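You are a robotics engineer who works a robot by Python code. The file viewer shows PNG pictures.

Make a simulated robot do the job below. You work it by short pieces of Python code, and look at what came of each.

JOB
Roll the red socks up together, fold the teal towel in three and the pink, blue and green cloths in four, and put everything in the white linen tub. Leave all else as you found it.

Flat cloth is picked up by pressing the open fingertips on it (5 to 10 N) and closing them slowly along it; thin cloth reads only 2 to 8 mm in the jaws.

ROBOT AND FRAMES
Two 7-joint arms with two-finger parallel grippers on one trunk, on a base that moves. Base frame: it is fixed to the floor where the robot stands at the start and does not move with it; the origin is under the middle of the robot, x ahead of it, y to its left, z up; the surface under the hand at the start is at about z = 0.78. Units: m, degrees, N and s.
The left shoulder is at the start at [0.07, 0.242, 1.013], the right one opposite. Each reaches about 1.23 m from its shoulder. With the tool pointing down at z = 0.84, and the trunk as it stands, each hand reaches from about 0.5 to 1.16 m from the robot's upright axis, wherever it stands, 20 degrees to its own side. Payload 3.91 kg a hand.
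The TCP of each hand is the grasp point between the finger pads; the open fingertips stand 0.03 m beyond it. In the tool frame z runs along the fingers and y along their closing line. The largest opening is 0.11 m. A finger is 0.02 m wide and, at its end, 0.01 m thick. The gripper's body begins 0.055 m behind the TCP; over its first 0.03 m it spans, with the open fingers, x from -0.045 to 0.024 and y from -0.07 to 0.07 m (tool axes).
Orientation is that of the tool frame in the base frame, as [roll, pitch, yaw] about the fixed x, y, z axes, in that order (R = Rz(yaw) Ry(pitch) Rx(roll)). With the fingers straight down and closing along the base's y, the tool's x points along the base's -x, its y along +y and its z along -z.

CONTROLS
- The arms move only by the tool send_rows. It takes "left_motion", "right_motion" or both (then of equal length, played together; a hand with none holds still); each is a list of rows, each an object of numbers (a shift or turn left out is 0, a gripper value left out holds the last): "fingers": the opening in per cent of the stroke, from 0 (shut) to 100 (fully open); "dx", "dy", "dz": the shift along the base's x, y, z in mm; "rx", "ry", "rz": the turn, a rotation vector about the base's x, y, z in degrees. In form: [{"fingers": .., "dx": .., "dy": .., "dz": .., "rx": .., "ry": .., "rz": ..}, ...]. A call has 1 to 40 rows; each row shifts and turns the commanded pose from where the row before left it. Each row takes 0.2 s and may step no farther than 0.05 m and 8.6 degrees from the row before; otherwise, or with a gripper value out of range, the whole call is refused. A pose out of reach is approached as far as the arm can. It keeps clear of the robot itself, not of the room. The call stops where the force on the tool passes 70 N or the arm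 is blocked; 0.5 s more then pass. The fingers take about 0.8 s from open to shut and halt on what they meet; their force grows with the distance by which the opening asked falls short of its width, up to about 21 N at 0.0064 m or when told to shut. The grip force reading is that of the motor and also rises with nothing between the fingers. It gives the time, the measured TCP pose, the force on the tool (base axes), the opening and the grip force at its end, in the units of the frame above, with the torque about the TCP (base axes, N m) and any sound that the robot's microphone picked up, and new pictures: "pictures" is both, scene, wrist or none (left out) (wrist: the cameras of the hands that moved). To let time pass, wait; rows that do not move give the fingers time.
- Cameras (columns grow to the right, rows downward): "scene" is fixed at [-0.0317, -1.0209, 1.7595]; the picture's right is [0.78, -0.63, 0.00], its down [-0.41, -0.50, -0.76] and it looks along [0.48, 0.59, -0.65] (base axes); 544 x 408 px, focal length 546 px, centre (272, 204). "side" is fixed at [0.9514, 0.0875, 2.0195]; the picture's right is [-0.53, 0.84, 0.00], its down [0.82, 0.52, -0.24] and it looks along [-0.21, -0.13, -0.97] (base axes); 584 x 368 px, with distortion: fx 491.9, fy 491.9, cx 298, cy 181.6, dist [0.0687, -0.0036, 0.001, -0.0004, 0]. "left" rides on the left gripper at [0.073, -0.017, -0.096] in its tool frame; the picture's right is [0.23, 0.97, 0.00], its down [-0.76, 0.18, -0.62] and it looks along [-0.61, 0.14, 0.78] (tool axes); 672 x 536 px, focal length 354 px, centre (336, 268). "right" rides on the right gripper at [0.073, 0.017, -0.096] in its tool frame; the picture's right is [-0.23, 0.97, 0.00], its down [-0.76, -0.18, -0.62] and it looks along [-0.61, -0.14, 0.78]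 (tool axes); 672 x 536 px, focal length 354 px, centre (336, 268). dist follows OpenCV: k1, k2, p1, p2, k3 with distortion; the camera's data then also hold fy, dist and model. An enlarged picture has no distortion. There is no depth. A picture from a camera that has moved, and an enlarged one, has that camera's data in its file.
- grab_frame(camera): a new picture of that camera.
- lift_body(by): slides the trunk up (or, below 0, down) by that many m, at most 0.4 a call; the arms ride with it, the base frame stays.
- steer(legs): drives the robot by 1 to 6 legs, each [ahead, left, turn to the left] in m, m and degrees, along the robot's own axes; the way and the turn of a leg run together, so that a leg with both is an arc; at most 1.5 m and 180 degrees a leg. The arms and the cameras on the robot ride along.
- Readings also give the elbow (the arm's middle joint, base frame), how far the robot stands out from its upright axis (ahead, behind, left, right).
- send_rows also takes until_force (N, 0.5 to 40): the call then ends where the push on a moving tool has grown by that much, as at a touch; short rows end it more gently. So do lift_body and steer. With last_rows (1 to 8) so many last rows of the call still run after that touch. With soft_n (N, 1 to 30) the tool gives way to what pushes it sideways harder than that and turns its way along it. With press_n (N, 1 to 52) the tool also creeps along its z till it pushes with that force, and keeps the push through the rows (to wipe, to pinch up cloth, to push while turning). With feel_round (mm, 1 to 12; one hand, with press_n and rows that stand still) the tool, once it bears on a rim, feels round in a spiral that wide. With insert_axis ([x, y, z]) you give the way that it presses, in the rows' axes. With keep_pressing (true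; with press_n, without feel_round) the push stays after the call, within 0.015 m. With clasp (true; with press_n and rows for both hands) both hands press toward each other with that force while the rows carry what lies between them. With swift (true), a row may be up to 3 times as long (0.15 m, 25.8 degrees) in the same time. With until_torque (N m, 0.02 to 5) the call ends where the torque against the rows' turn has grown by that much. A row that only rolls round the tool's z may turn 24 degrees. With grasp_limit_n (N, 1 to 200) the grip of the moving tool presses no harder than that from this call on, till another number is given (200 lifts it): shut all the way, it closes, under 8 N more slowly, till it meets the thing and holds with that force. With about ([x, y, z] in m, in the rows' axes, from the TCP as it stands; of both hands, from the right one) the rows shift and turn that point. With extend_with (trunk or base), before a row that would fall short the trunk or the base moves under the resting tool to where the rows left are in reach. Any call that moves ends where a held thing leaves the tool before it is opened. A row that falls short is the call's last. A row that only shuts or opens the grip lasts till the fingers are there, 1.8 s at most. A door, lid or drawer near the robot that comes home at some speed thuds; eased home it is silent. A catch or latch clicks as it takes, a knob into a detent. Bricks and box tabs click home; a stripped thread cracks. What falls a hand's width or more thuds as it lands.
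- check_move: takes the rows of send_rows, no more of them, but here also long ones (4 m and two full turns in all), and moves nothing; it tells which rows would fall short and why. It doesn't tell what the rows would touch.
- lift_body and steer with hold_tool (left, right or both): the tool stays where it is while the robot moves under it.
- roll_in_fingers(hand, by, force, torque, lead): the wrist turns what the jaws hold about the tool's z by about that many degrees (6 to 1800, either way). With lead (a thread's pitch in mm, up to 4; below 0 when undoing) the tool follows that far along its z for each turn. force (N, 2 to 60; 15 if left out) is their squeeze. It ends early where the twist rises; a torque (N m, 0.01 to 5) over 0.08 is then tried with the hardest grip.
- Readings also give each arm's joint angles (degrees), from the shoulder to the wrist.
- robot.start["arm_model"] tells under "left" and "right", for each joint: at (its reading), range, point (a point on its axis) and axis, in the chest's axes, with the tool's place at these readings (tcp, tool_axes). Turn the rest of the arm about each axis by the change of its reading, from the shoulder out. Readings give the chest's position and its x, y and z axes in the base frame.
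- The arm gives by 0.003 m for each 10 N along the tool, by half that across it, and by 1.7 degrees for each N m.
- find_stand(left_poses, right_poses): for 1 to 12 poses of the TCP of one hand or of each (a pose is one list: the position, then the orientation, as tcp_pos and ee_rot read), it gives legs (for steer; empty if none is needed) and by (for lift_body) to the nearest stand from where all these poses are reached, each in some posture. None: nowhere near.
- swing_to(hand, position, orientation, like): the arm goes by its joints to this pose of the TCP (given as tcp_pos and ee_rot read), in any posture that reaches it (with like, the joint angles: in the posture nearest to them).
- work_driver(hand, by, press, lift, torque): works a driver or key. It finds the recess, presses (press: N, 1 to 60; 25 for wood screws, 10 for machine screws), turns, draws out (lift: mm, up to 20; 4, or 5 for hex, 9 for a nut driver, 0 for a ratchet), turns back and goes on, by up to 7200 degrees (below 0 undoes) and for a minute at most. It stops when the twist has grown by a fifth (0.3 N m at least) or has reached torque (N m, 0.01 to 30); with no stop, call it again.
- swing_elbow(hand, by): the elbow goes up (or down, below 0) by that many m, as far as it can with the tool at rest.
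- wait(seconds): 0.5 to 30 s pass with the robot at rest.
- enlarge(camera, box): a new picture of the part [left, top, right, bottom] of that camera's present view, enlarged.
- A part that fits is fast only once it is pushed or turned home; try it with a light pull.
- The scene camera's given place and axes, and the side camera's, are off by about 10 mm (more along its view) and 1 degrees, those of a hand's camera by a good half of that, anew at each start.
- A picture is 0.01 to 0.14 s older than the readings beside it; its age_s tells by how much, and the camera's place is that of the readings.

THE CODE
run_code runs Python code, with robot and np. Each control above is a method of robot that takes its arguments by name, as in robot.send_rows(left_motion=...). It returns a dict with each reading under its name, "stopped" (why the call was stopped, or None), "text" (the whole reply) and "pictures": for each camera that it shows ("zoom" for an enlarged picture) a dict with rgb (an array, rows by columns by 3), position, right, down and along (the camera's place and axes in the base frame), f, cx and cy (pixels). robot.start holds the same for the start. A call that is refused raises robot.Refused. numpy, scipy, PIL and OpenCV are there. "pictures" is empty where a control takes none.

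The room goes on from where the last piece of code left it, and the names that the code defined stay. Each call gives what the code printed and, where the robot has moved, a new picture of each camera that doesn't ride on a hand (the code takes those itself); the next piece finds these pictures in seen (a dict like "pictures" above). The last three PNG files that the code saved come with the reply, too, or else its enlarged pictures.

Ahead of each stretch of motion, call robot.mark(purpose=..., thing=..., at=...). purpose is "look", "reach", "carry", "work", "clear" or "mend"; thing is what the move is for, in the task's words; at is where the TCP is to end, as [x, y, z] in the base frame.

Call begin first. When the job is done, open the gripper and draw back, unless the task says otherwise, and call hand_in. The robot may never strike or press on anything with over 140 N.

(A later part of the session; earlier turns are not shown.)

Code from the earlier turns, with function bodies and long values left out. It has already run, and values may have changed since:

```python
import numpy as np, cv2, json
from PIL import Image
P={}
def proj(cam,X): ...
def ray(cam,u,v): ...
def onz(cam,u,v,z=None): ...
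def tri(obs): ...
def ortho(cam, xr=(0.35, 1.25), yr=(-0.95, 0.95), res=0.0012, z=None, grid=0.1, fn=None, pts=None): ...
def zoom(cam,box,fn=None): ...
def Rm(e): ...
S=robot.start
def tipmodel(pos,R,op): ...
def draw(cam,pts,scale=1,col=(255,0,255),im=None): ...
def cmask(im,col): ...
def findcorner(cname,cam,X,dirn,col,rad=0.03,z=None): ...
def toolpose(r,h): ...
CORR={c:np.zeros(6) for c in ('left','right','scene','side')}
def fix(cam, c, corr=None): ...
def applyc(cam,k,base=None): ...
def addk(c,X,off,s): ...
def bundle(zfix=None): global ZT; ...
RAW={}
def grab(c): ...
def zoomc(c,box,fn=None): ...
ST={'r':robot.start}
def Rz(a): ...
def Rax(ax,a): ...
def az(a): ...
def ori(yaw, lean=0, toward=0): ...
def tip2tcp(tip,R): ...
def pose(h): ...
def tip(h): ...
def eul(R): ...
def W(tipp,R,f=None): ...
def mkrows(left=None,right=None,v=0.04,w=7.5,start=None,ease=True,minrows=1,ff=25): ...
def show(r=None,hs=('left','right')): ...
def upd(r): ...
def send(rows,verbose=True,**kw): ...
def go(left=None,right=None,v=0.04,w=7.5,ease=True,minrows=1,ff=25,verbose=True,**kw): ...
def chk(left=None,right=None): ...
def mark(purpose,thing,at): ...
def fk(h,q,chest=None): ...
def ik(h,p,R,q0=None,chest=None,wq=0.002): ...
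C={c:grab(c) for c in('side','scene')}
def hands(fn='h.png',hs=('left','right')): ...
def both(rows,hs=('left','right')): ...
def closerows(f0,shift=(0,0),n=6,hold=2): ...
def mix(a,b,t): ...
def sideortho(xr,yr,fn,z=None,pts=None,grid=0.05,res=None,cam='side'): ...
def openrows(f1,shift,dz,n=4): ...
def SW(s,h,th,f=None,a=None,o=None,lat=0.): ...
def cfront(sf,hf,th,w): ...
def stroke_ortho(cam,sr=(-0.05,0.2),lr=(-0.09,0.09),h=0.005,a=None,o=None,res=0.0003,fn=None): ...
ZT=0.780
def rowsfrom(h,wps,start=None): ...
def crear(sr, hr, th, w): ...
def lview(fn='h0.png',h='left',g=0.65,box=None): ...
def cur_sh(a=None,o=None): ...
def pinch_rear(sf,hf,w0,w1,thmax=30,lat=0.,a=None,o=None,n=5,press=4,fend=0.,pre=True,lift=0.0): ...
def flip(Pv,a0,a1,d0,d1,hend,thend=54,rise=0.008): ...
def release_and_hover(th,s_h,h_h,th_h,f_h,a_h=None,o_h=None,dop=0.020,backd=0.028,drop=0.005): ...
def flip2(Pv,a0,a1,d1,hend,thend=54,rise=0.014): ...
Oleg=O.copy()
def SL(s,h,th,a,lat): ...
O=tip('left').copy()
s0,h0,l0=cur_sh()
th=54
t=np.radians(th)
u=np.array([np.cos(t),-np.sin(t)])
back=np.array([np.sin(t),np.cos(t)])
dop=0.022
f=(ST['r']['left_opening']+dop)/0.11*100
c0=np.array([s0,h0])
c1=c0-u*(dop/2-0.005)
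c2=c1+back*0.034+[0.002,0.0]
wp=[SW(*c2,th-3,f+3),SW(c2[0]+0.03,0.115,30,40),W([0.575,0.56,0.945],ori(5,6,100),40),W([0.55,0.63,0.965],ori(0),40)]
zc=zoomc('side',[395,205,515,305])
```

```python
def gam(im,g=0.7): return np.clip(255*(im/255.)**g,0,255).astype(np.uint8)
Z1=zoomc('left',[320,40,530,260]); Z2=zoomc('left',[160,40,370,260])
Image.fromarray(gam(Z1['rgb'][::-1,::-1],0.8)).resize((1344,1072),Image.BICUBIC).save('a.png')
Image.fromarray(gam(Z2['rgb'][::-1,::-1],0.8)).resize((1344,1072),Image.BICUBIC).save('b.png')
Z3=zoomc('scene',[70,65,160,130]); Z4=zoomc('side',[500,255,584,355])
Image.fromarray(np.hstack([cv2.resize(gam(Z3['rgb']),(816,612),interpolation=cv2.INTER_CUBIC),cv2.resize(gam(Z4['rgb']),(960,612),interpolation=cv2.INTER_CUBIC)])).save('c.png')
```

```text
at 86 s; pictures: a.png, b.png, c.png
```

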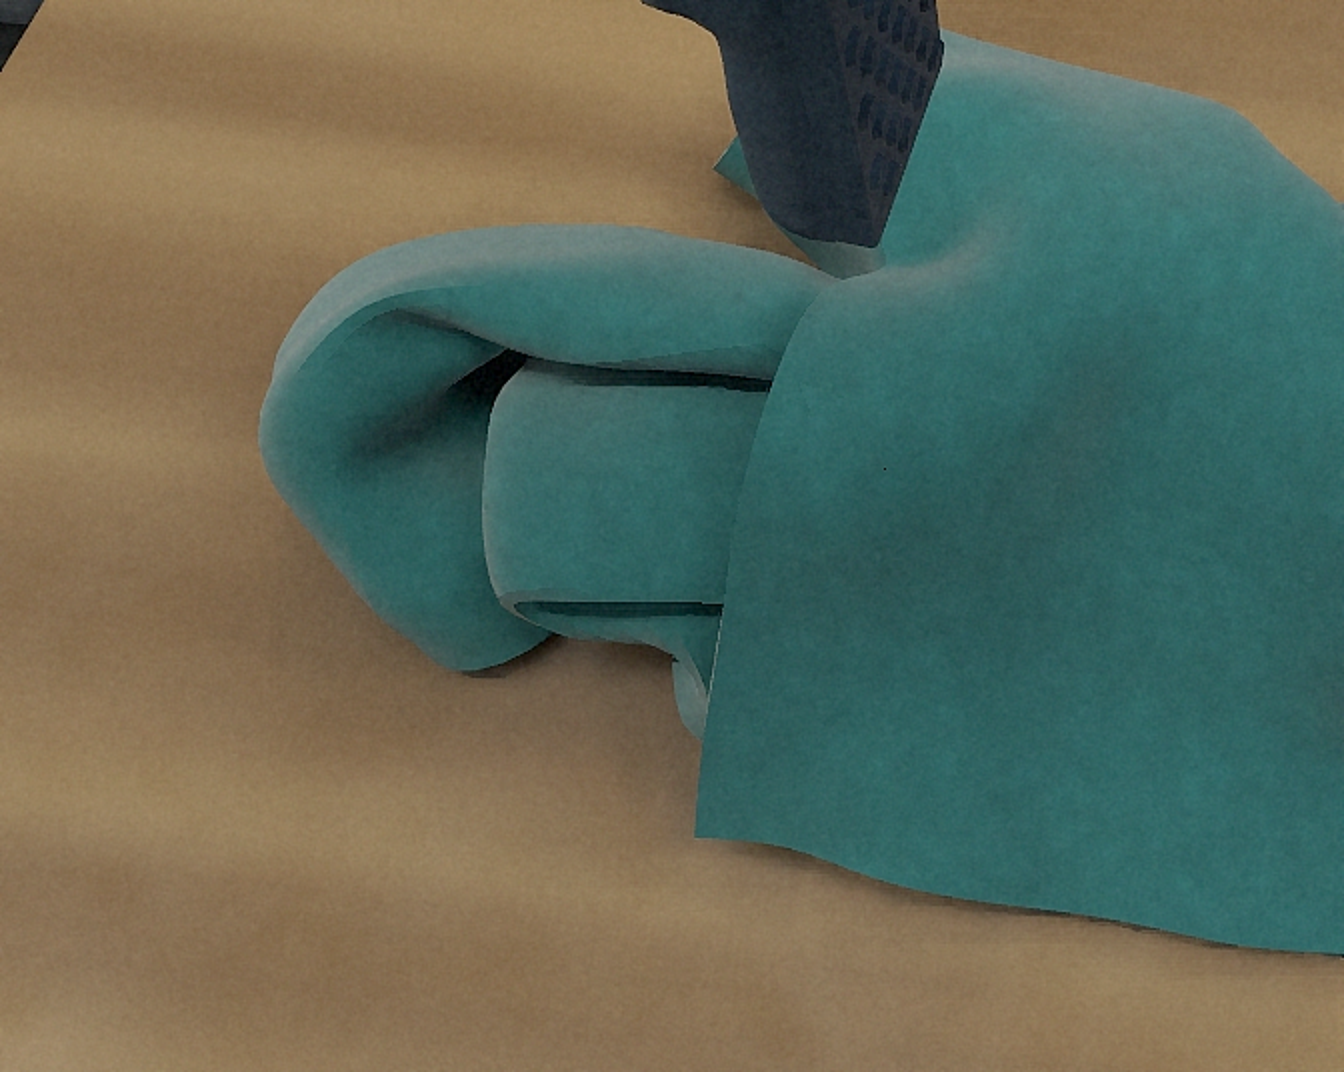

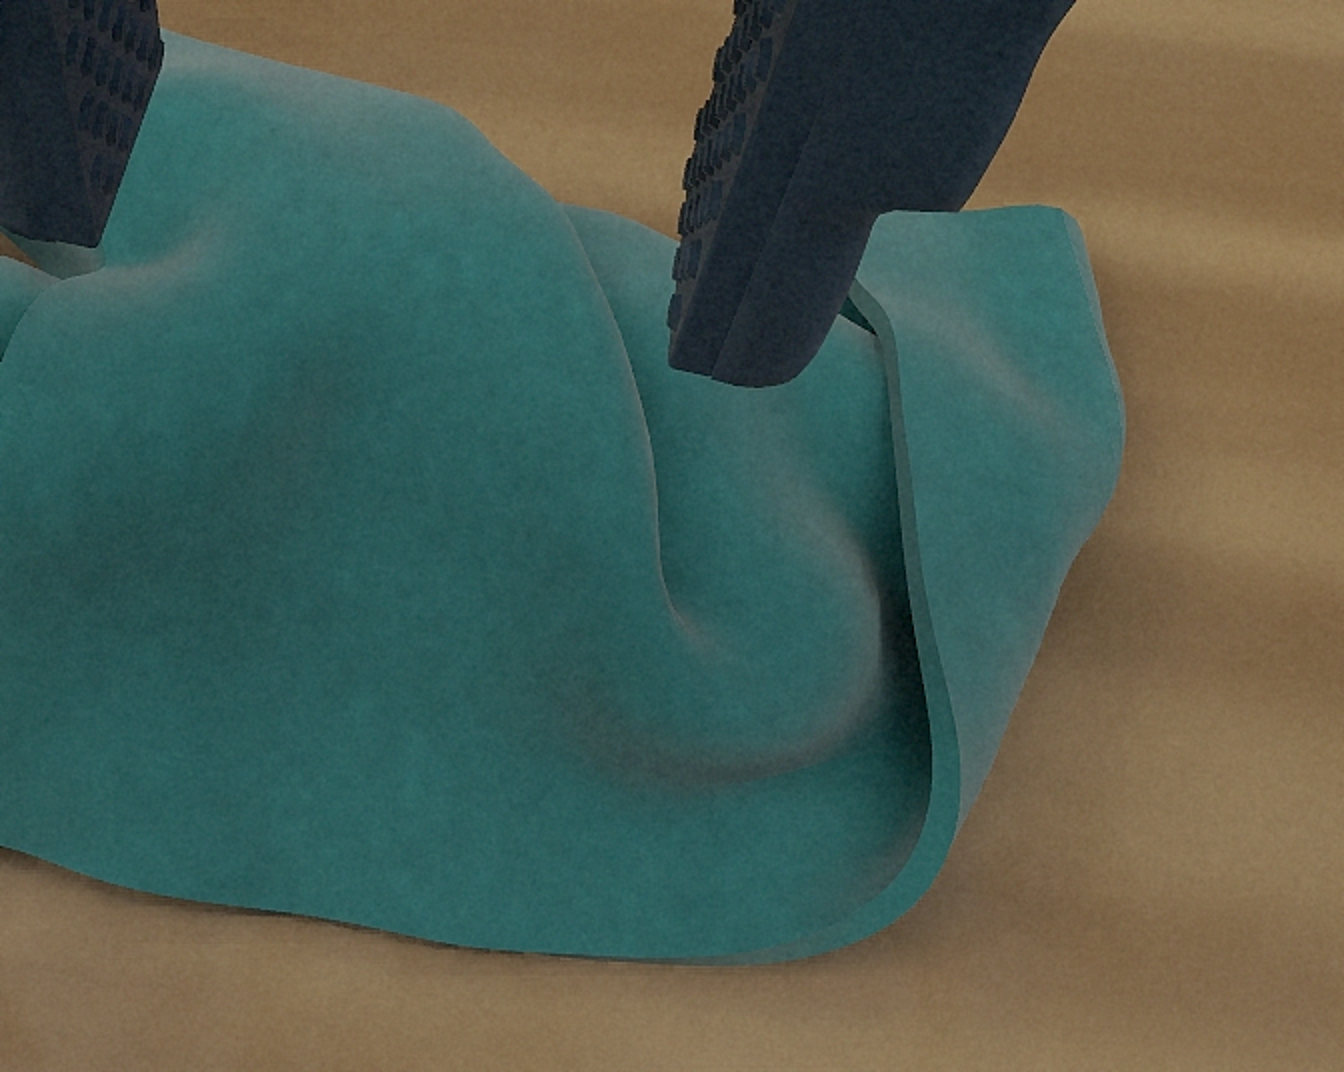

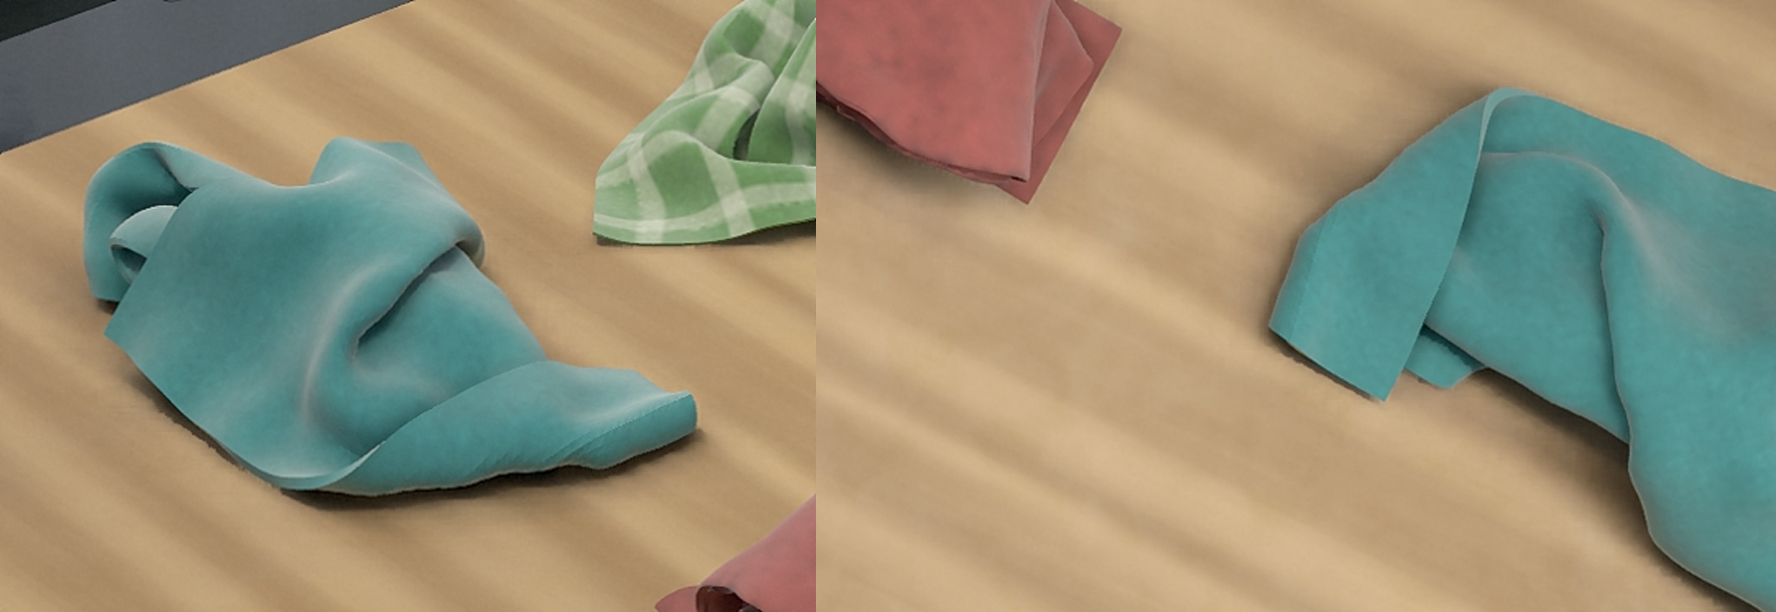

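```python
PL=applyc(P['left'],CORR['left'])
def fl(x,y): return 672-x/2,536-y/2
def s3(x,y): return x/1.5,y/1.5
def s4(x,y): return (x-816)/1.644,y/1.645
print('c1',tri([(Z1,*fl(695,837)),(Z3,*s3(104,334))]))
print('c2',tri([(Z4,*s4(1385,401)),(PL,277.3,113.3)]), tri([(Z4,*s4(1385,401)),(Z3,*s3(640,371))]))
print('fold end',tri([(Z4,*s4(1269,326)),(Z3,*s3(694,394)),(Z2,*fl(1066,210))]))
print('under piece',onz(Z4,*s4(1446,388),0.787))
print('c3?',onz(Z1,*fl(714,166),0.79), tri([(Z1,*fl(714,166)),(PL,484,117)]))
# heights along the edge by matching outlines
for (x,y) in [(100,875),(400,935),(700,965),(900,910),(945,780),(915,560),(888,330)]:
    print((x,y),[ (z,np.round(onz(Z2,*fl(x,y),z)[:2],3).tolist(),np.round(proj(Z3,onz(Z2,*fl(x,y),z))[0]*1.5).tolist()) for z in (0.785,0.80,0.815)])
ortho(grab('left'),xr=(0.45,0.78),yr=(0.42,0.88),res=0.0005,z=0.80,grid=0.05,fn='a.png');
```

```text
c1 (array([0.5224629 , 0.69334572, 0.79828729]), [array([-0.7,  1.4]), array([-0.6,  0.6])])
c2 (array([0.6756324 , 0.56162064, 0.78813954]), [array([-0.5, -1.2]), array([0.6, 0.8])]) (array([0.67707545, 0.56158926, 0.78718071]), [array([-2.2,  0.8]), array([-2.3, -0.4])])
fold end (array([0.67703199, 0.51351593, 0.79602303]), [array([6. , 4.6]), array([1.2, 4.2]), array([-8.3, -1.9])])
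under piece [0.65886693 0.58055774 0.787     ]
c3? [0.64030739 0.73706477 0.79      ] (array([0.63664117, 0.73367865, 0.7960895 ]), [array([-2. , -1.2]), array([1. , 0.5])])
(100, 875) [(0.785, [0.525, 0.666], [148.0, 391.0]), (0.8, [0.523, 0.664], [137.0, 361.0]), (0.815, [0.521, 0.662], [125.0, 330.0])]
(400, 935) [(0.785, [0.528, 0.619], [210.0, 440.0]), (0.8, [0.525, 0.619], [195.0, 407.0]), (0.815, [0.523, 0.619], [181.0, 373.0])]
(700, 965) [(0.785, [0.534, 0.573], [280.0, 484.0]), (0.8, [0.531, 0.575], [262.0, 449.0]), (0.815, [0.529, 0.577], [244.0, 413.0])]
(900, 910) [(0.785, [0.549, 0.543], [353.0, 504.0]), (0.8, [0.545, 0.547], [332.0, 468.0]), (0.815, [0.542, 0.551], [310.0, 431.0])]
(945, 780) [(0.785, [0.57, 0.536], [413.0, 494.0]), (0.8, [0.565, 0.54], [389.0, 458.0]), (0.815, [0.561, 0.544], [365.0, 422.0])]
(915, 560) [(0.785, [0.605, 0.541], [493.0, 457.0]), (0.8, [0.599, 0.545], [466.0, 423.0]), (0.815, [0.593, 0.549], [439.0, 389.0])]
(888, 330) [(0.785, [0.65, 0.547], [592.0, 413.0]), (0.8, [0.641, 0.551], [561.0, 382.0]), (0.815, [0.633, 0.554], [529.0, 350.0])]
at 86 s; pictures: a.png
```

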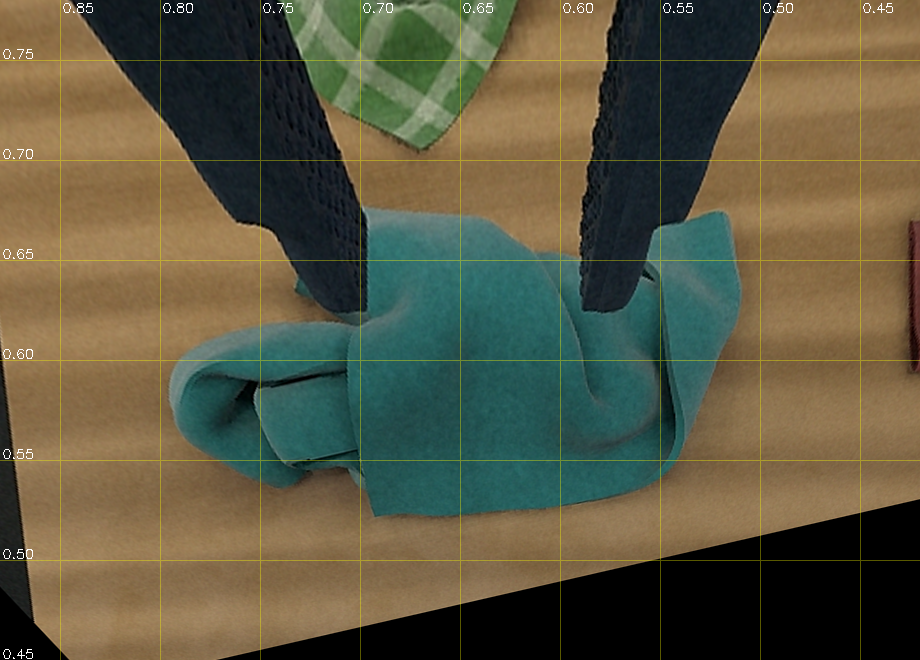

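```python
print(ST['r']['robot x, y, heading'],ST['r']['chest position'],ST['r']['stands out'],ST['r']['trunk travel left (down, up)'])
def chest(bx,by,dz=0,hd=0):
    return (np.array([bx,by,0])+Rz(hd)@(np.array(S['chest position'])+[0,0,dz]),Rz(hd)@np.array(S['chest axes']).T)
def test(ch,items):
    for n,h,t,R in items:
        q,e=ik(h,tip2tcp(t,R),R,S[h+'_joint angles'],ch); print('   %-10s %-5s %.2f'%(n,h,e),np.round(q).astype(int).tolist())
items=[('c2','right',[0.658,0.545,0.787],ori(0)),('c1','left',[0.545,0.68,0.795],ori(-90,50,180)),
('hangR','right',[0.85,0.09,1.33],ori(-84,50,186)),('hangL','left',[0.82,0.36,1.33],ori(-84,50,186)),
('layR','right',[1.1,0.10,0.81],ori(-84,30,186)),('layL','left',[1.07,0.37,0.81],ori(-84,30,186)),
('layR2','right',[1.09,0.10,0.79],ori(-84,-30,186)),
('pinkNL','left',[0.535,-0.04,0.785],ori(-84)),('pinkNR','right',[0.565,-0.285,0.785],ori(-84)),
('blueFL','left',[1.125,0.02,0.785],ori(-87)),('blueFR','right',[1.14,-0.225,0.785],ori(-87))]
for st in [(0,0,0),(0.1,0.1,0),(0.1,0.1,0.2),(0.12,0.2,0.2)]:
    print(st); test(chest(*st),items)
```

```text
[0.0011, 0.0002, 0.1] [0.0072, 0.0023, 1.0125] [0.74, 0.27, 0.86, 0.69] [-0.458, 0.482]
(0, 0, 0)
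   c2         right 5.43 [89, -20, -90, 65, -92, 79, -95]
   c1         left  0.00 [124, 119, -120, 126, 67, -50, -77]
   hangR      right 0.00 [121, 17, -82, 83, -106, 86, -29]
   hangL      left  0.00 [143, 52, -111, 97, 87, -75, -41]
   layR       right 0.00 [92, 3, -98, 49, -104, 63, -45]
   layL       left  0.00 [104, 37, -119, 69, 88, -52, -48]
   layR2      right 10.52 [90, -13, -92, 8, -81, 98, -73]
   pinkNL     left  0.00 [108, 25, -109, 125, 97, -72, 13]
   pinkNR     right 0.00 [97, 66, -99, 131, -90, 86, -31]
   blueFL     left  2.60 [91, -8, -110, 8, 110, -83, -71]
   blueFR     right 1.99 [90, 3, -97, 8, -84, 85, -88]
(0.1, 0.1, 0)
   c2         right 0.00 [96, -17, -96, 80, -83, 83, -84]
   c1         left  1.22 [112, 128, -114, 141, 65, -49, -72]
   hangR      right 0.00 [122, 30, -78, 101, -103, 92, -25]
   hangL      left  0.00 [147, 50, -107, 109, 88, -81, -28]
   layR       right 0.00 [89, 22, -90, 79, -115, 71, -35]
   layL       left  0.00 [110, 39, -122, 90, 79, -55, -28]
   layR2      right 1.38 [92, -11, -137, 9, -37, 112, -78]
   pinkNL     left  0.00 [107, 11, -105, 127, 97, -71, 29]
   pinkNR     right 0.00 [98, 85, -99, 141, -91, 88, -40]
   blueFL     left  0.00 [95, -1, -108, 38, 108, -83, -50]
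   blueFR     right 0.00 [93, 29, -100, 50, -83, 86, -72]
(0.1, 0.1, 0.2)
   c2         right 0.00 [81, -18, -104, 76, -96, 77, -85]
   c1         left  0.00 [107, 122, -140, 133, 24, -28, -45]
   hangR      right 0.00 [103, 33, -75, 116, -119, 93, -16]
   hangL      left  0.00 [140, 56, -115, 125, 73, -74, -14]
   layR       right 0.00 [76, 20, -90, 73, -126, 63, -34]
   layL       left  0.00 [98, 35, -127, 85, 67, -44, -18]
   layR2      right 3.15 [78, -10, -96, 8, -82, 101, -78]
   pinkNL     left  0.00 [89, 9, -115, 122, 75, -70, 32]
   pinkNR     right 0.00 [80, 80, -109, 135, -113, 71, -37]
   blueFL     left  0.01 [83, -7, -112, 26, 106, -74, -55]
   blueFR     right 0.00 [82, 25, -101, 43, -85, 75, -75]
(0.12, 0.2, 0.2)
   c2         right 0.00 [81, -7, -104, 92, -100, 78, -79]
   c1         left  0.79 [99, 111, -144, 141, -6, -36, -12]
   hangR      right 0.00 [104, 44, -74, 122, -115, 90, -21]
   hangL      left  0.00 [138, 46, -112, 126, 74, -77, -3]
   layR       right 0.00 [74, 30, -88, 81, -127, 62, -36]
   layL       left  0.00 [97, 29, -126, 87, 64, -48, -9]
   layR2      right 0.34 [78, -4, -99, 8, -81, 106, -83]
   pinkNL     left  0.00 [88, -2, -113, 114, 79, -70, 35]
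   pinkNR     right 0.00 [85, 91, -113, 132, -110, 69, -51]
   blueFL     left  0.33 [79, -20, -114, 9, 108, -76, -58]
   blueFR     right 0.00 [82, 32, -101, 45, -84, 74, -80]
at 86 s; pictures: none, as the robot has not moved
```

```python
items=[('c2','right',[0.658,0.545,0.787],ori(0)),('c1','left',[0.545,0.68,0.795],ori(-90,50,180)),
('hangR','right',[0.85,0.09,1.33],ori(-84,40,186)),('hangL','left',[0.82,0.36,1.33],ori(-84,40,186)),
('layR','right',[1.1,0.10,0.81],ori(-84,0,186)),('layL','left',[1.07,0.37,0.81],ori(-84,0,186)),
('layR2','right',[1.05,0.10,0.79],ori(-84,-25,186)),('layL2','left',[1.02,0.37,0.79],ori(-84,-25,186))]
for st in [(0.08,0.12,0.0,7),(0.08,0.2,0.0,7),(0.1,0.25,0.1,7),(0.08,0.15,0.1,12)]:
    print(st); test(chest(*st),items)
```

```text
(0.08, 0.12, 0.0, 7)
   c2         right 0.00 [95, -6, -96, 86, -84, 83, -82]
   c1         left  0.69 [118, 112, -123, 141, 55, -49, -58]
   hangR      right 0.00 [126, 37, -83, 97, -93, 96, -29]
   hangL      left  0.00 [141, 38, -103, 98, 98, -82, -33]
   layR       right 0.00 [95, 22, -99, 58, -82, 86, -53]
   layL       left  0.00 [100, 19, -109, 57, 106, -82, -56]
   layR2      right 0.00 [92, 15, -100, 45, -69, 106, -59]
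   layL2      left  0.00 [95, 14, -107, 44, 116, -105, -62]
(0.08, 0.2, 0.0, 7)
   c2         right 0.00 [95, 2, -96, 96, -85, 83, -79]
   c1         left  5.23 [45, 103, -62, 141, 52, -32, -39]
   hangR      right 0.00 [126, 44, -82, 100, -92, 96, -34]
   hangL      left  0.00 [140, 32, -101, 97, 98, -83, -27]
   layR       right 0.00 [96, 28, -100, 62, -82, 86, -56]
   layL       left  0.00 [99, 14, -108, 56, 107, -82, -51]
   layR2      right 0.00 [93, 22, -102, 50, -69, 106, -61]
   layL2      left  0.00 [94, 9, -106, 43, 117, -104, -58]
(0.1, 0.25, 0.1, 7)
   c2         right 0.00 [88, 7, -99, 103, -94, 81, -76]
   c1         left  6.24 [17, 96, -52, 141, 10, -31, -8]
   hangR      right 0.00 [119, 53, -80, 112, -96, 94, -31]
   hangL      left  0.00 [137, 31, -103, 107, 93, -79, -16]
   layR       right 0.00 [90, 33, -101, 67, -86, 81, -56]
   layL       left  0.00 [94, 12, -110, 59, 104, -76, -46]
   layR2      right 0.00 [88, 27, -103, 55, -71, 100, -62]
   layL2      left  0.00 [89, 7, -106, 46, 116, -98, -54]
(0.08, 0.15, 0.1, 12)
   c2         right 0.00 [88, 2, -100, 92, -92, 80, -78]
   c1         left  0.00 [119, 98, -144, 139, 26, -40, -32]
   hangR      right 0.00 [119, 48, -81, 110, -98, 96, -24]
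   hangL      left  0.00 [135, 34, -103, 104, 93, -75, -25]
   layR       right 0.00 [90, 31, -101, 64, -85, 81, -52]
   layL       left  0.00 [93, 8, -110, 49, 105, -78, -57]
   layR2      right 0.00 [88, 25, -102, 52, -70, 100, -58]
   layL2      left  0.00 [88, 1, -108, 31, 114, -102, -67]
at 86 s; pictures: none, as the robot has not moved
```

```python
items=[('c2','right',[0.658,0.545,0.787],ori(0)),('c1','left',[0.535,0.685,0.80],ori(-120,52,150)),('c1pre','left',[0.505,0.70,0.815],ori(-120,52,150)),
('hangR','right',[1.05,0.10,1.3],ori(-84,35,186)),('hangL','left',[1.02,0.37,1.3],ori(-84,45,150)),
('layR','right',[1.07,0.10,0.79],ori(-84,0,186)),('layL','left',[1.04,0.37,0.79],ori(-84,0,186))]
test(chest(0.05,0.12,0,7),items)
mark('reach','teal towel',[0.52,0.81,0.995])
r=upd(robot.steer(legs=[[0.057,0.117,6.9]])); show(r); print(r['robot x, y, heading'],r['stands out'])
lview(g=0.8);
```

```text
c2         right 0.00 [95, -6, -97, 83, -84, 84, -85]
   c1         left  0.00 [143, 119, -136, 130, 91, -57, -111]
   c1pre      left  0.00 [144, 124, -132, 131, 93, -64, -113]
   hangR      right 0.00 [121, 24, -91, 63, -93, 86, -50]
   hangL      left  0.00 [121, 30, -95, 66, 110, -66, -53]
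   layR       right 0.00 [94, 22, -100, 58, -82, 85, -53]
   layL       left  0.00 [99, 19, -109, 57, 106, -81, -56]
t 88.1 stopped None
  left tip [0.5209, 0.808, 0.9659] rot [179.9, 0.0, -173.1] F [0.3, 0.4, 0.4] op 0.0448 g 0.1 q [110.0, 90.9, -89.3, 113.4, 97.9, -108.8, 23.8]
  right tip [0.7456, 0.0308, 0.96] rot [-179.8, -0.1, 179.2] F [0.5, -0.3, -0.2] op 0.0355 g 0.1 q [106.7, 47.2, -91.0, 113.9, -75.2, 95.6, -105.0]
[0.0491, 0.1156, 6.8] [0.74, 0.27, 0.86, 0.69]
at 88 s; pictures: scene, side, h0.png
```

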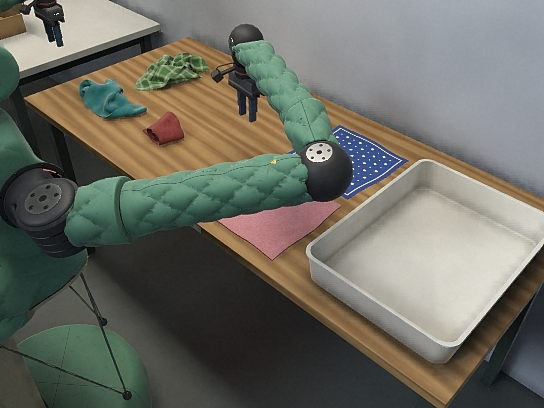

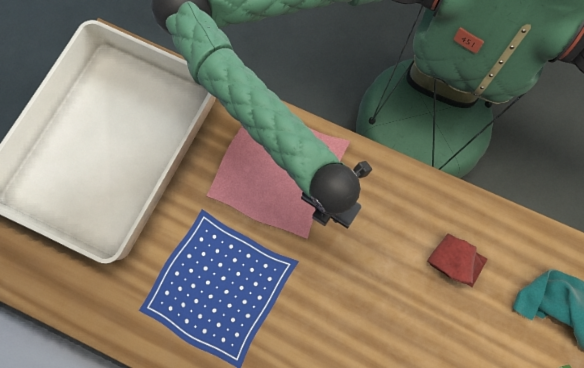

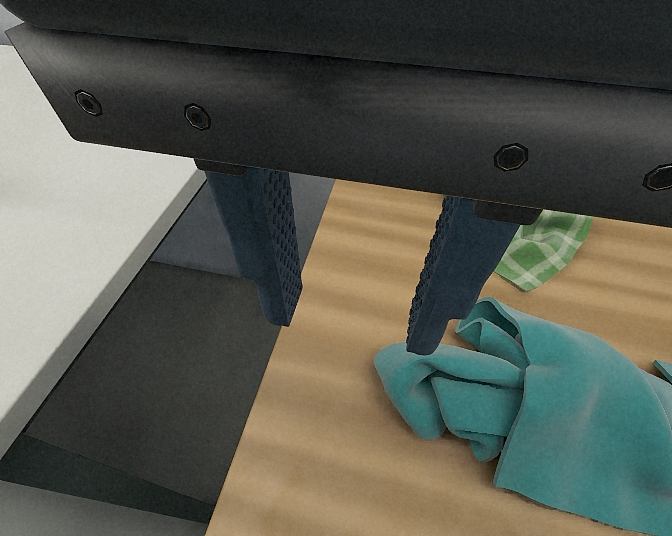

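```python
c1=np.array([0.5225,0.6933,0.798]); c2=np.array([0.676,0.5616,0.788])
print(proj(C['left'],c1)[0], (672-495,536-485))
RL=ori(-120,52,150)
preL=c1+0.022*az(150); preL[2]=0.814
L=[W([0.505,0.77,0.92],ori(-35,15,150),36),W([0.49,0.725,0.855],ori(-90,40,150),32),W(preL,RL,31)]
Rr=[W([0.72,0.25,0.95],ori(0),36),W([0.672,0.49,0.905],ori(0),37),W([0.658,0.549,0.835],ori(0),37)]
chk(left=L,right=Rr)
mark('reach','teal towel',L[-1][0])
r=go(left=L,right=Rr,v=0.04,w=8)
def hands(fn='h0.png',hs=('left','right'),box=None,g=0.75):
    ims=[]
    for h in hs:
        C[h]=grab(h)
        if box is not None: C[h+'z']=applyc(zoom(h,box),CORR[h],RAW[h])
        ims.append(gam((C[h] if box is None else C[h+'z'])['rgb'][::-1,::-1],g))
    Image.fromarray(np.hstack(ims)).save(fn)
hands(box=[150,50,510,340]); z=zoomc('scene',[50,45,170,135],'z.png')
```

```text
[174.60695895  49.43986452] (177, 51)
check 18 every row is in reach
rows 19 wall 4s
t 93.0 stopped None
  left tip [0.5036, 0.7041, 0.8138] rot [128.2, -0.1, 60.0] F [-0.2, -1.7, 0.5] op 0.0359 g 0.0 q [114.1, 115.6, -114.0, 131.8, 101.1, -46.6, -116.5]
  right tip [0.6583, 0.5477, 0.8346] rot [179.9, 0.1, 179.9] F [0.0, -0.2, -0.1] op 0.0385 g 0.0 q [99.3, -6.1, -94.9, 83.1, -80.6, 84.8, -84.6]
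   ["left joints allow a turn about the tool's z of: [50.0, -340.0]", "right joints allow a turn about the tool's z of: [270.0, -80.0]"]
at 93 s; pictures: scene, side, h0.png, z.png
```

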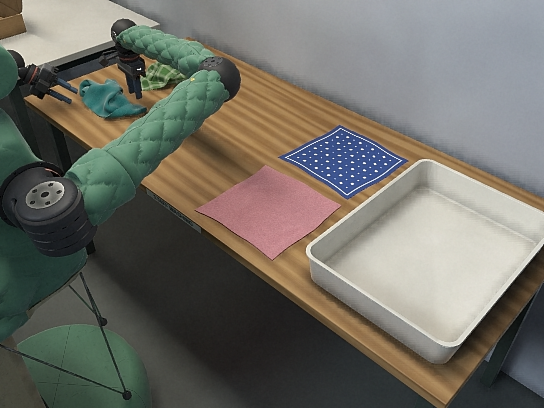

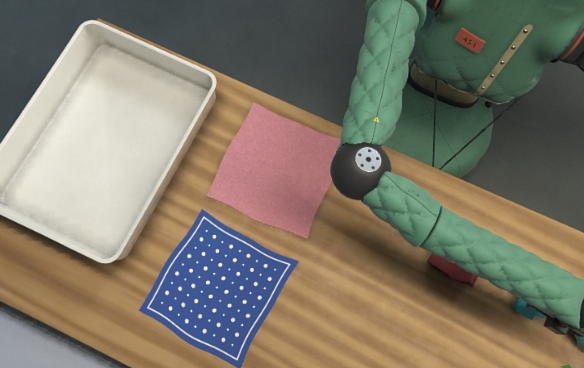

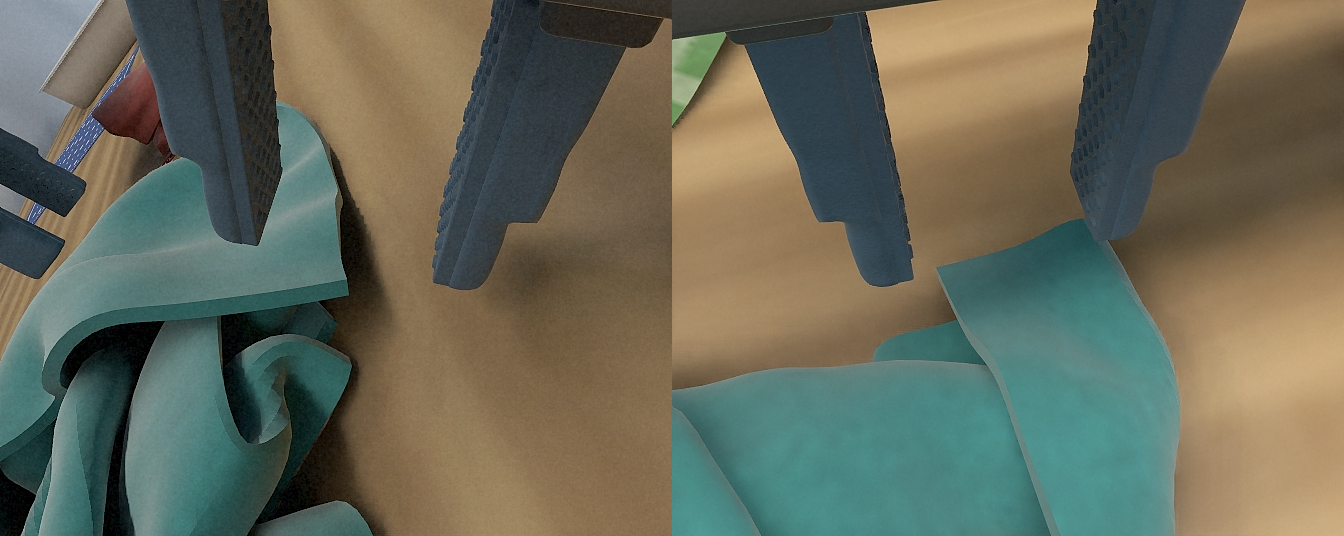

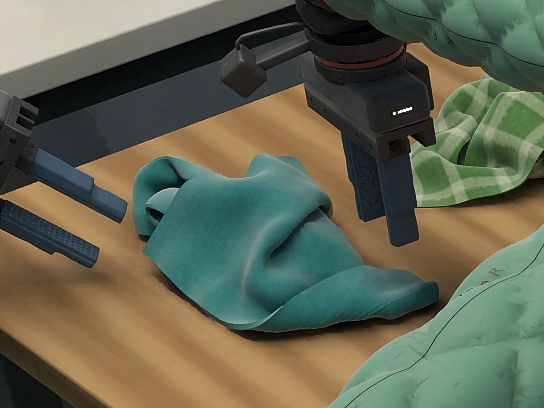

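```python
def ff(x,y): return 672-x,536-y
print('c1 top',tri([(Z1,*fl(695,837)),(Z3,*s3(104,331)),(C['leftz'],*ff(346,281))]))
print('under1',onz(C['leftz'],*ff(335,322),0.786),onz(C['leftz'],*ff(335,322),0.792))
print('under2',tri([(Z1,*fl(690,735)),(C['leftz'],*ff(352,362))]))
print('c2',tri([(Z4,*s4(1385,401)),(C['rightz'],*ff(938-672,267))]))
print('edge pt',tri([(Z2,*fl(888,330)),(C['rightz'],*ff(988-672,362))]))
for h in('left','right'):
    p,R=pose(h); T=tipmodel(p,R,ST['r'][h+'_opening']); print(h,np.round(T[[0,2,4,6]],4).tolist(), np.round(np.array([672,536])-proj(C[h+'z'],T[[0,2,4,6]])[0]).tolist())
ortho(C['rightz'],xr=(0.60,0.72),yr=(0.48,0.62),res=0.0002,z=0.79,grid=0.01,fn='a.png');
```

```text
c1 top (array([0.52261492, 0.69421554, 0.79774801]), [array([1.5, 2.2]), array([-0.8,  2.7]), array([4., 1.])])
under1 [0.53822352 0.68848287 0.786     ] [0.53266284 0.69673642 0.792     ]
under2 (array([0.53761934, 0.7029795 , 0.78416357]), [array([-0.3, -3.3]), array([ 3., -3.])])
c2 (array([0.67553774, 0.56200792, 0.7868718 ]), [array([-0.7, -1. ]), array([2.5, 0.9])])
edge pt (array([0.63644496, 0.55382637, 0.80933392]), [array([2.2, 2.2]), array([-3.9, -2.1])])
left [[0.489, 0.7011, 0.7997], [0.499, 0.7184, 0.7998], [0.5082, 0.6899, 0.8279], [0.5182, 0.7072, 0.828]] [[436.0, 200.0], [424.0, 280.0], [281.0, 170.0], [256.0, 245.0]]
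right [[0.6682, 0.5284, 0.8346], [0.6482, 0.5284, 0.8345], [0.6683, 0.5669, 0.8347], [0.6483, 0.5669, 0.8346]] [[394.0, 170.0], [421.0, 244.0], [232.0, 202.0], [245.0, 281.0]]
at 93 s; pictures: a.png
```

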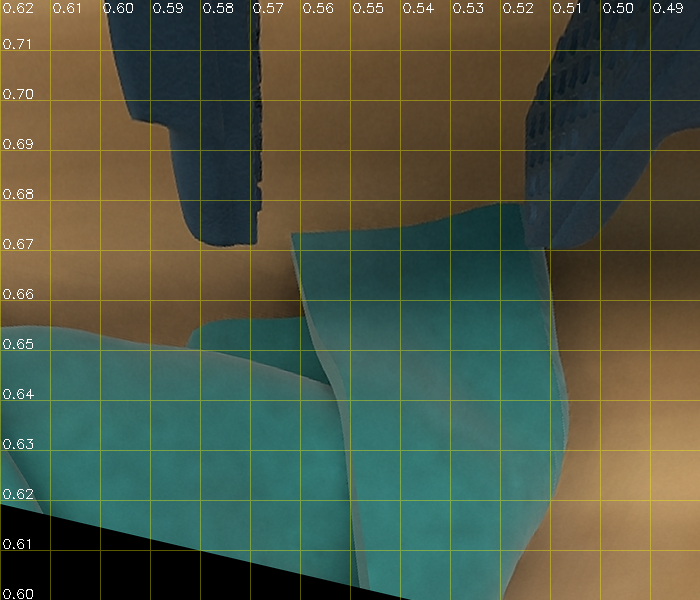

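```python
gL=np.array([0.540,0.6815,0.8038]); gR=np.array([0.660,0.547,0.7885])
m=preL.copy(); m[2]=0.805; m[:2]=gL[:2]+0.03*az(150)[:2]
mark('reach','teal towel',tip2tcp(gL,RL))
r=go(left=[W(m,RL,31),W(gL,RL,31)],right=[W([0.660,0.547,0.805],ori(0)),W(gR,ori(0))],v=0.012)
hands('h1.png',box=[150,50,510,340])
rl=[dict(fingers=f) for f in (24,17,0,0,0,0)]
rr=[dict(fingers=f,dy=d) for f,d in ((28,-2.5),(20,-2.5),(0,-2),(0,0),(0,0),(0,0))]
r=send({'left_motion':rl,'right_motion':rr})
hands(box=[150,50,510,340]); z=zoomc('scene',[50,45,170,135],'z.png')
```

```text
rows 7 wall 4s
t 95.2 stopped None
  left tip [0.5405, 0.6811, 0.8037] rot [127.7, 0.0, 60.0] F [-0.5, -1.5, 0.3] op 0.0359 g 0.1 q [113.1, 110.1, -116.7, 131.4, 97.4, -41.1, -111.4]
  right tip [0.6596, 0.5465, 0.7888] rot [-179.9, 0.0, 179.9] F [0.3, -0.1, 1.2] op 0.0385 g 0.2 q [97.2, -6.3, -97.6, 83.2, -82.2, 82.3, -84.5]
   ["left joints allow a turn about the tool's z of: [60.0, -280.0]", "right joints allow a turn about the tool's z of: [270.0, -80.0]"]
rows 6 wall 5s
t 96.6 stopped None
  left tip [0.5398, 0.6812, 0.8039] rot [127.7, 0.2, 60.0] F [-0.3, -1.5, 0.5] op 0.0026 g 21.6 q [113.1, 110.1, -116.6, 131.3, 97.6, -41.2, -111.4]
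  right tip [0.6603, 0.5393, 0.7892] rot [-179.9, 0.1, 179.9] F [0.0, -0.5, 0.5] op 0.0048 g 13.8 q [97.3, -5.5, -97.7, 84.2, -82.4, 82.2, -84.3]
   ["left joints allow a turn about the tool's z of: [60.0, -280.0]", "right joints allow a turn about the tool's z of: [270.0, -80.0]"]
at 97 s; pictures: scene, side, h1.png, h0.png, z.png
```

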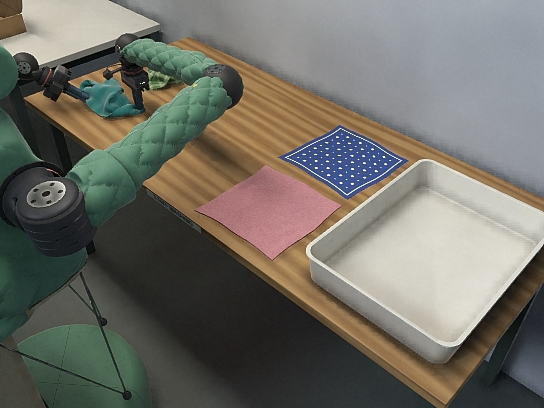

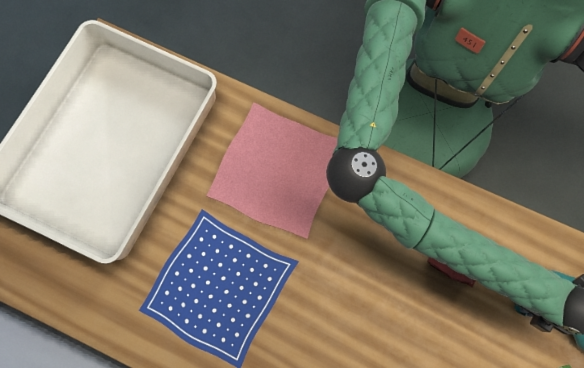

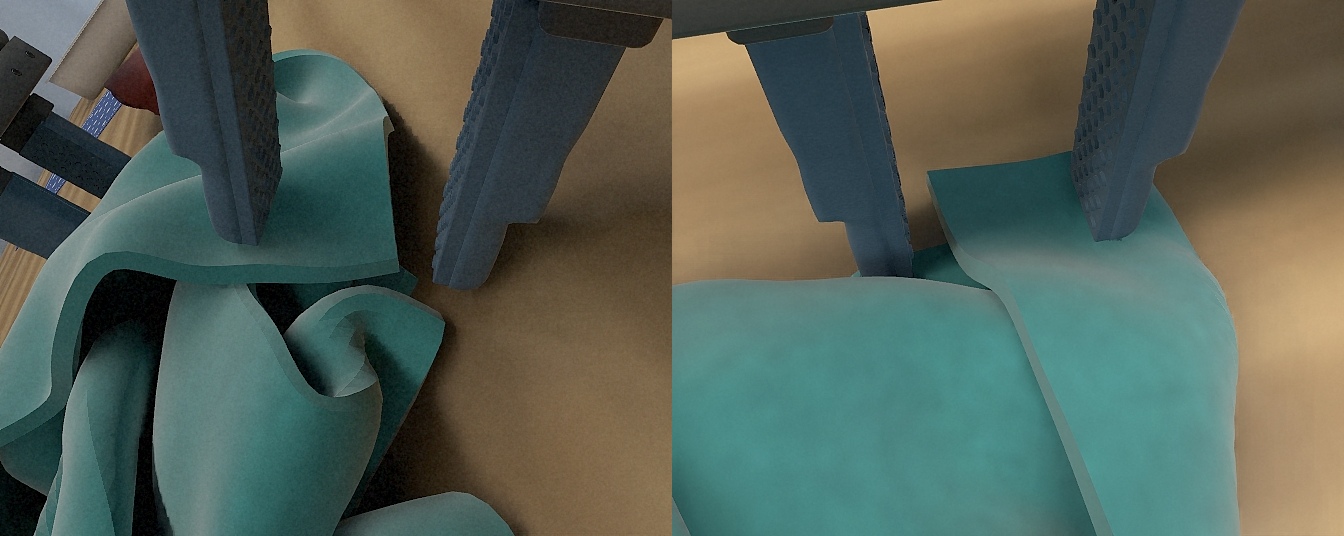

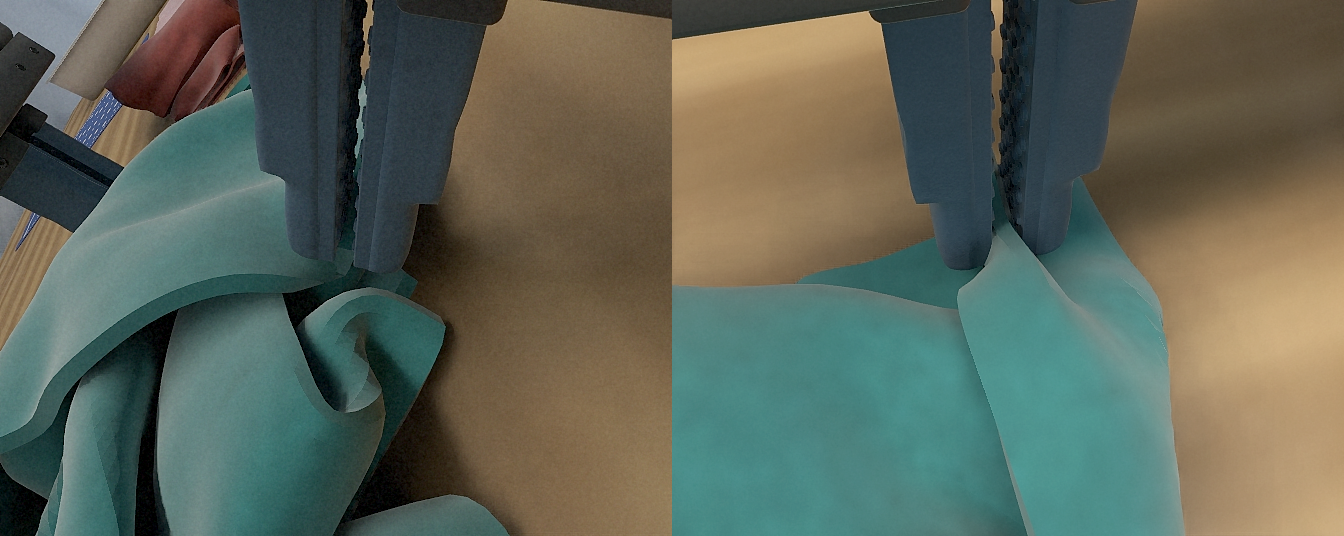

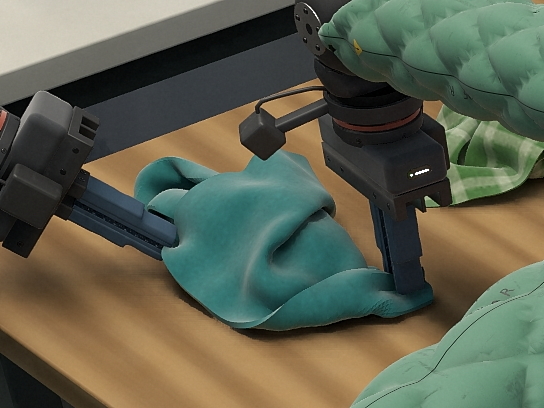

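```python
L=[W([0.543,0.683,0.84],ori(-118,50,150)),W([0.575,0.705,0.97],ori(-100,42,135))]
Rr=[W([0.658,0.537,0.83],ori(-5)),W([0.625,0.495,0.97],ori(-55))]
mark('work','teal towel',L[-1][0])
r=go(left=L,right=Rr,v=0.025,w=7)
hands(); z=zoomc('scene',[20,0,200,135],'z.png')
```

```text
rows 11 wall 9s
t 99.3 stopped None
  left tip [0.5756, 0.7052, 0.9692] rot [143.5, 22.6, 72.4] F [0.0, -1.0, -0.2] op 0.0026 g 21.1 q [118.1, 97.9, -100.2, 119.7, 115.4, -69.7, -84.6]
  right tip [0.6243, 0.4958, 0.9695] rot [-179.9, -0.1, 125.2] F [0.0, -0.3, -0.5] op 0.0048 g 13.6 q [110.6, -0.7, -91.9, 90.6, -69.7, 87.4, -27.9]
   ["left joints allow a turn about the tool's z of: [80.0, -260.0]", "right joints allow a turn about the tool's z of: [220.0, -140.0]"]
at 100 s; pictures: scene, side, h0.png, z.png
```

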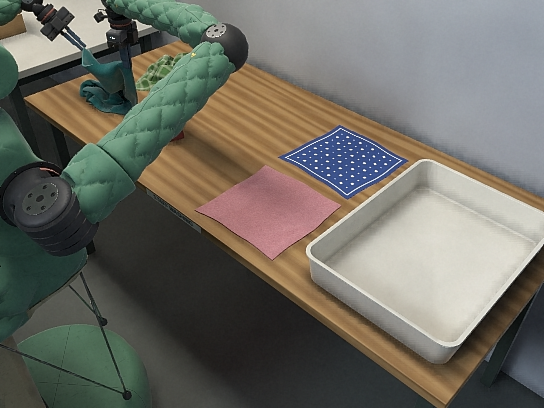

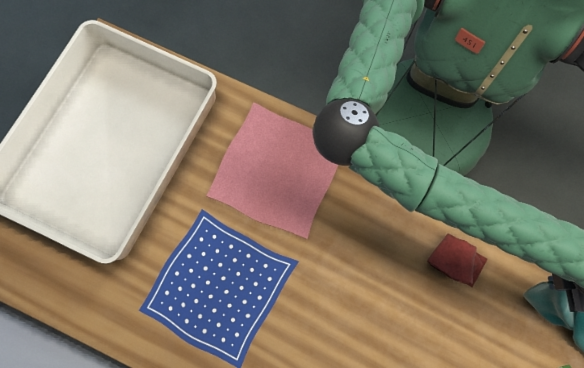

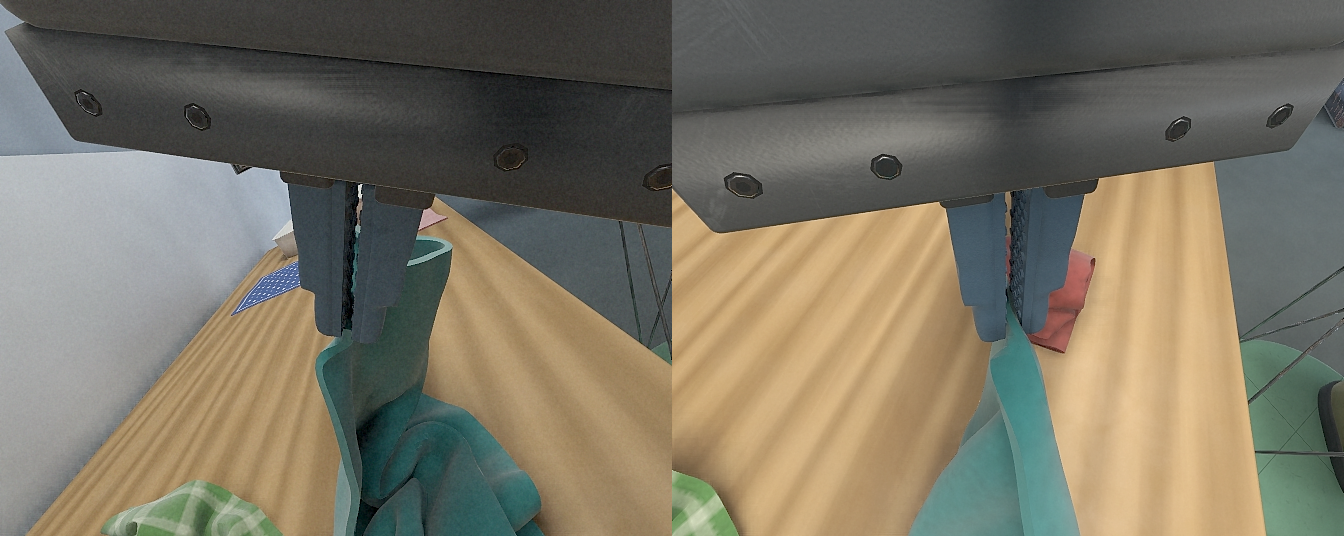

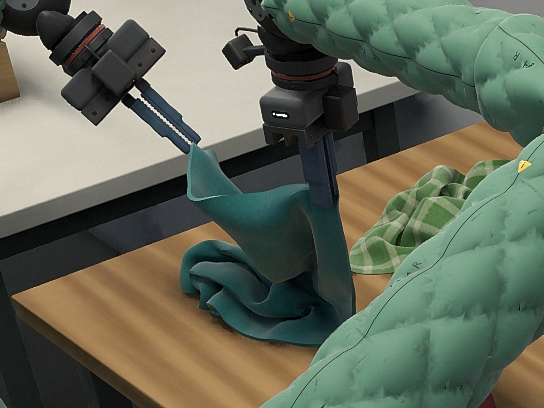

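```python
TA=6.5
ex,ey=az(TA),az(TA+90)
def pair(c,z,sep,a=TA):
    c=np.array([c[0],c[1],z]); e=az(a+90); return c+e*sep/2,c-e*sep/2
def oriL(back,out,a=TA): # closing line along a; leans back toward the robot and outward
    return Rax(az(a+90),-back)@Rax(az(a),-out)@ori(a-90)
def oriR(back,out,a=TA): return Rax(az(a+90),-back)@Rax(az(a),out)@ori(a-90)
print(np.round(-oriL(30,0)[:,2],2),np.round(-oriL(0,30)[:,2],2))
l1,r1=pair((0.61,0.60),1.14,0.235); l2,r2=pair((0.66,0.56),1.33,0.25)
L=[W(l1,oriL(30,32)),W(l2,oriL(35,35))]; Rr=[W(r1,oriR(20,0,TA+8)),W(r2,oriR(35,5))]
chk(left=L,right=Rr)
```

```text
[-0.5  -0.06  0.87] [-0.06  0.5   0.87]
check 9 every row is in reach
at 100 s; pictures: scene, side
```

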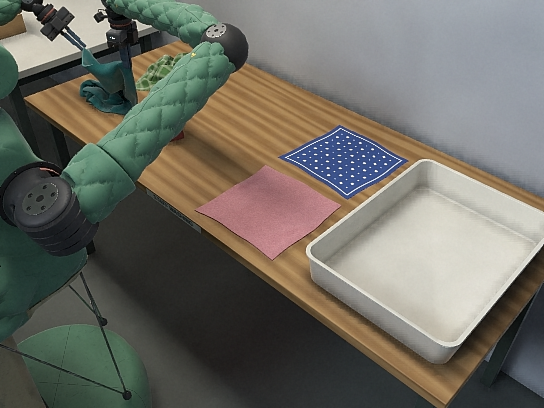

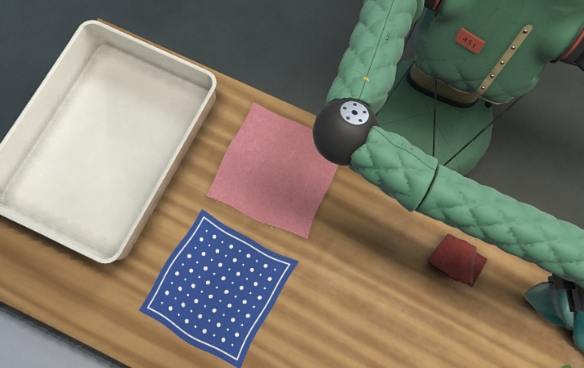

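```python
mark('work','teal towel',L[-1][0])
r=go(left=L,right=Rr,v=0.035,w=7)
hands(); z=zoomc('scene',[0,0,240,180],'z.png')
```

```text
rows 13 wall 10s
t 103.4 stopped None
  left tip [0.6454, 0.6838, 1.3304] rot [139.4, 27.8, 74.7] F [0.3, -1.1, -0.1] op 0.0026 g 21.5 q [133.1, 73.6, -87.8, 94.1, 125.2, -86.4, -68.0]
  right tip [0.6746, 0.4354, 1.3296] rot [144.6, -4.1, 99.6] F [0.2, -0.3, -0.6] op 0.0044 g 14.1 q [135.4, 6.5, -86.7, 85.7, -79.8, 90.0, -9.8]
   ["left joints allow a turn about the tool's z of: [100.0, -240.0]", "right joints allow a turn about the tool's z of: [200.0, -160.0]"]
at 106 s; pictures: scene, side, h0.png, z.png
```

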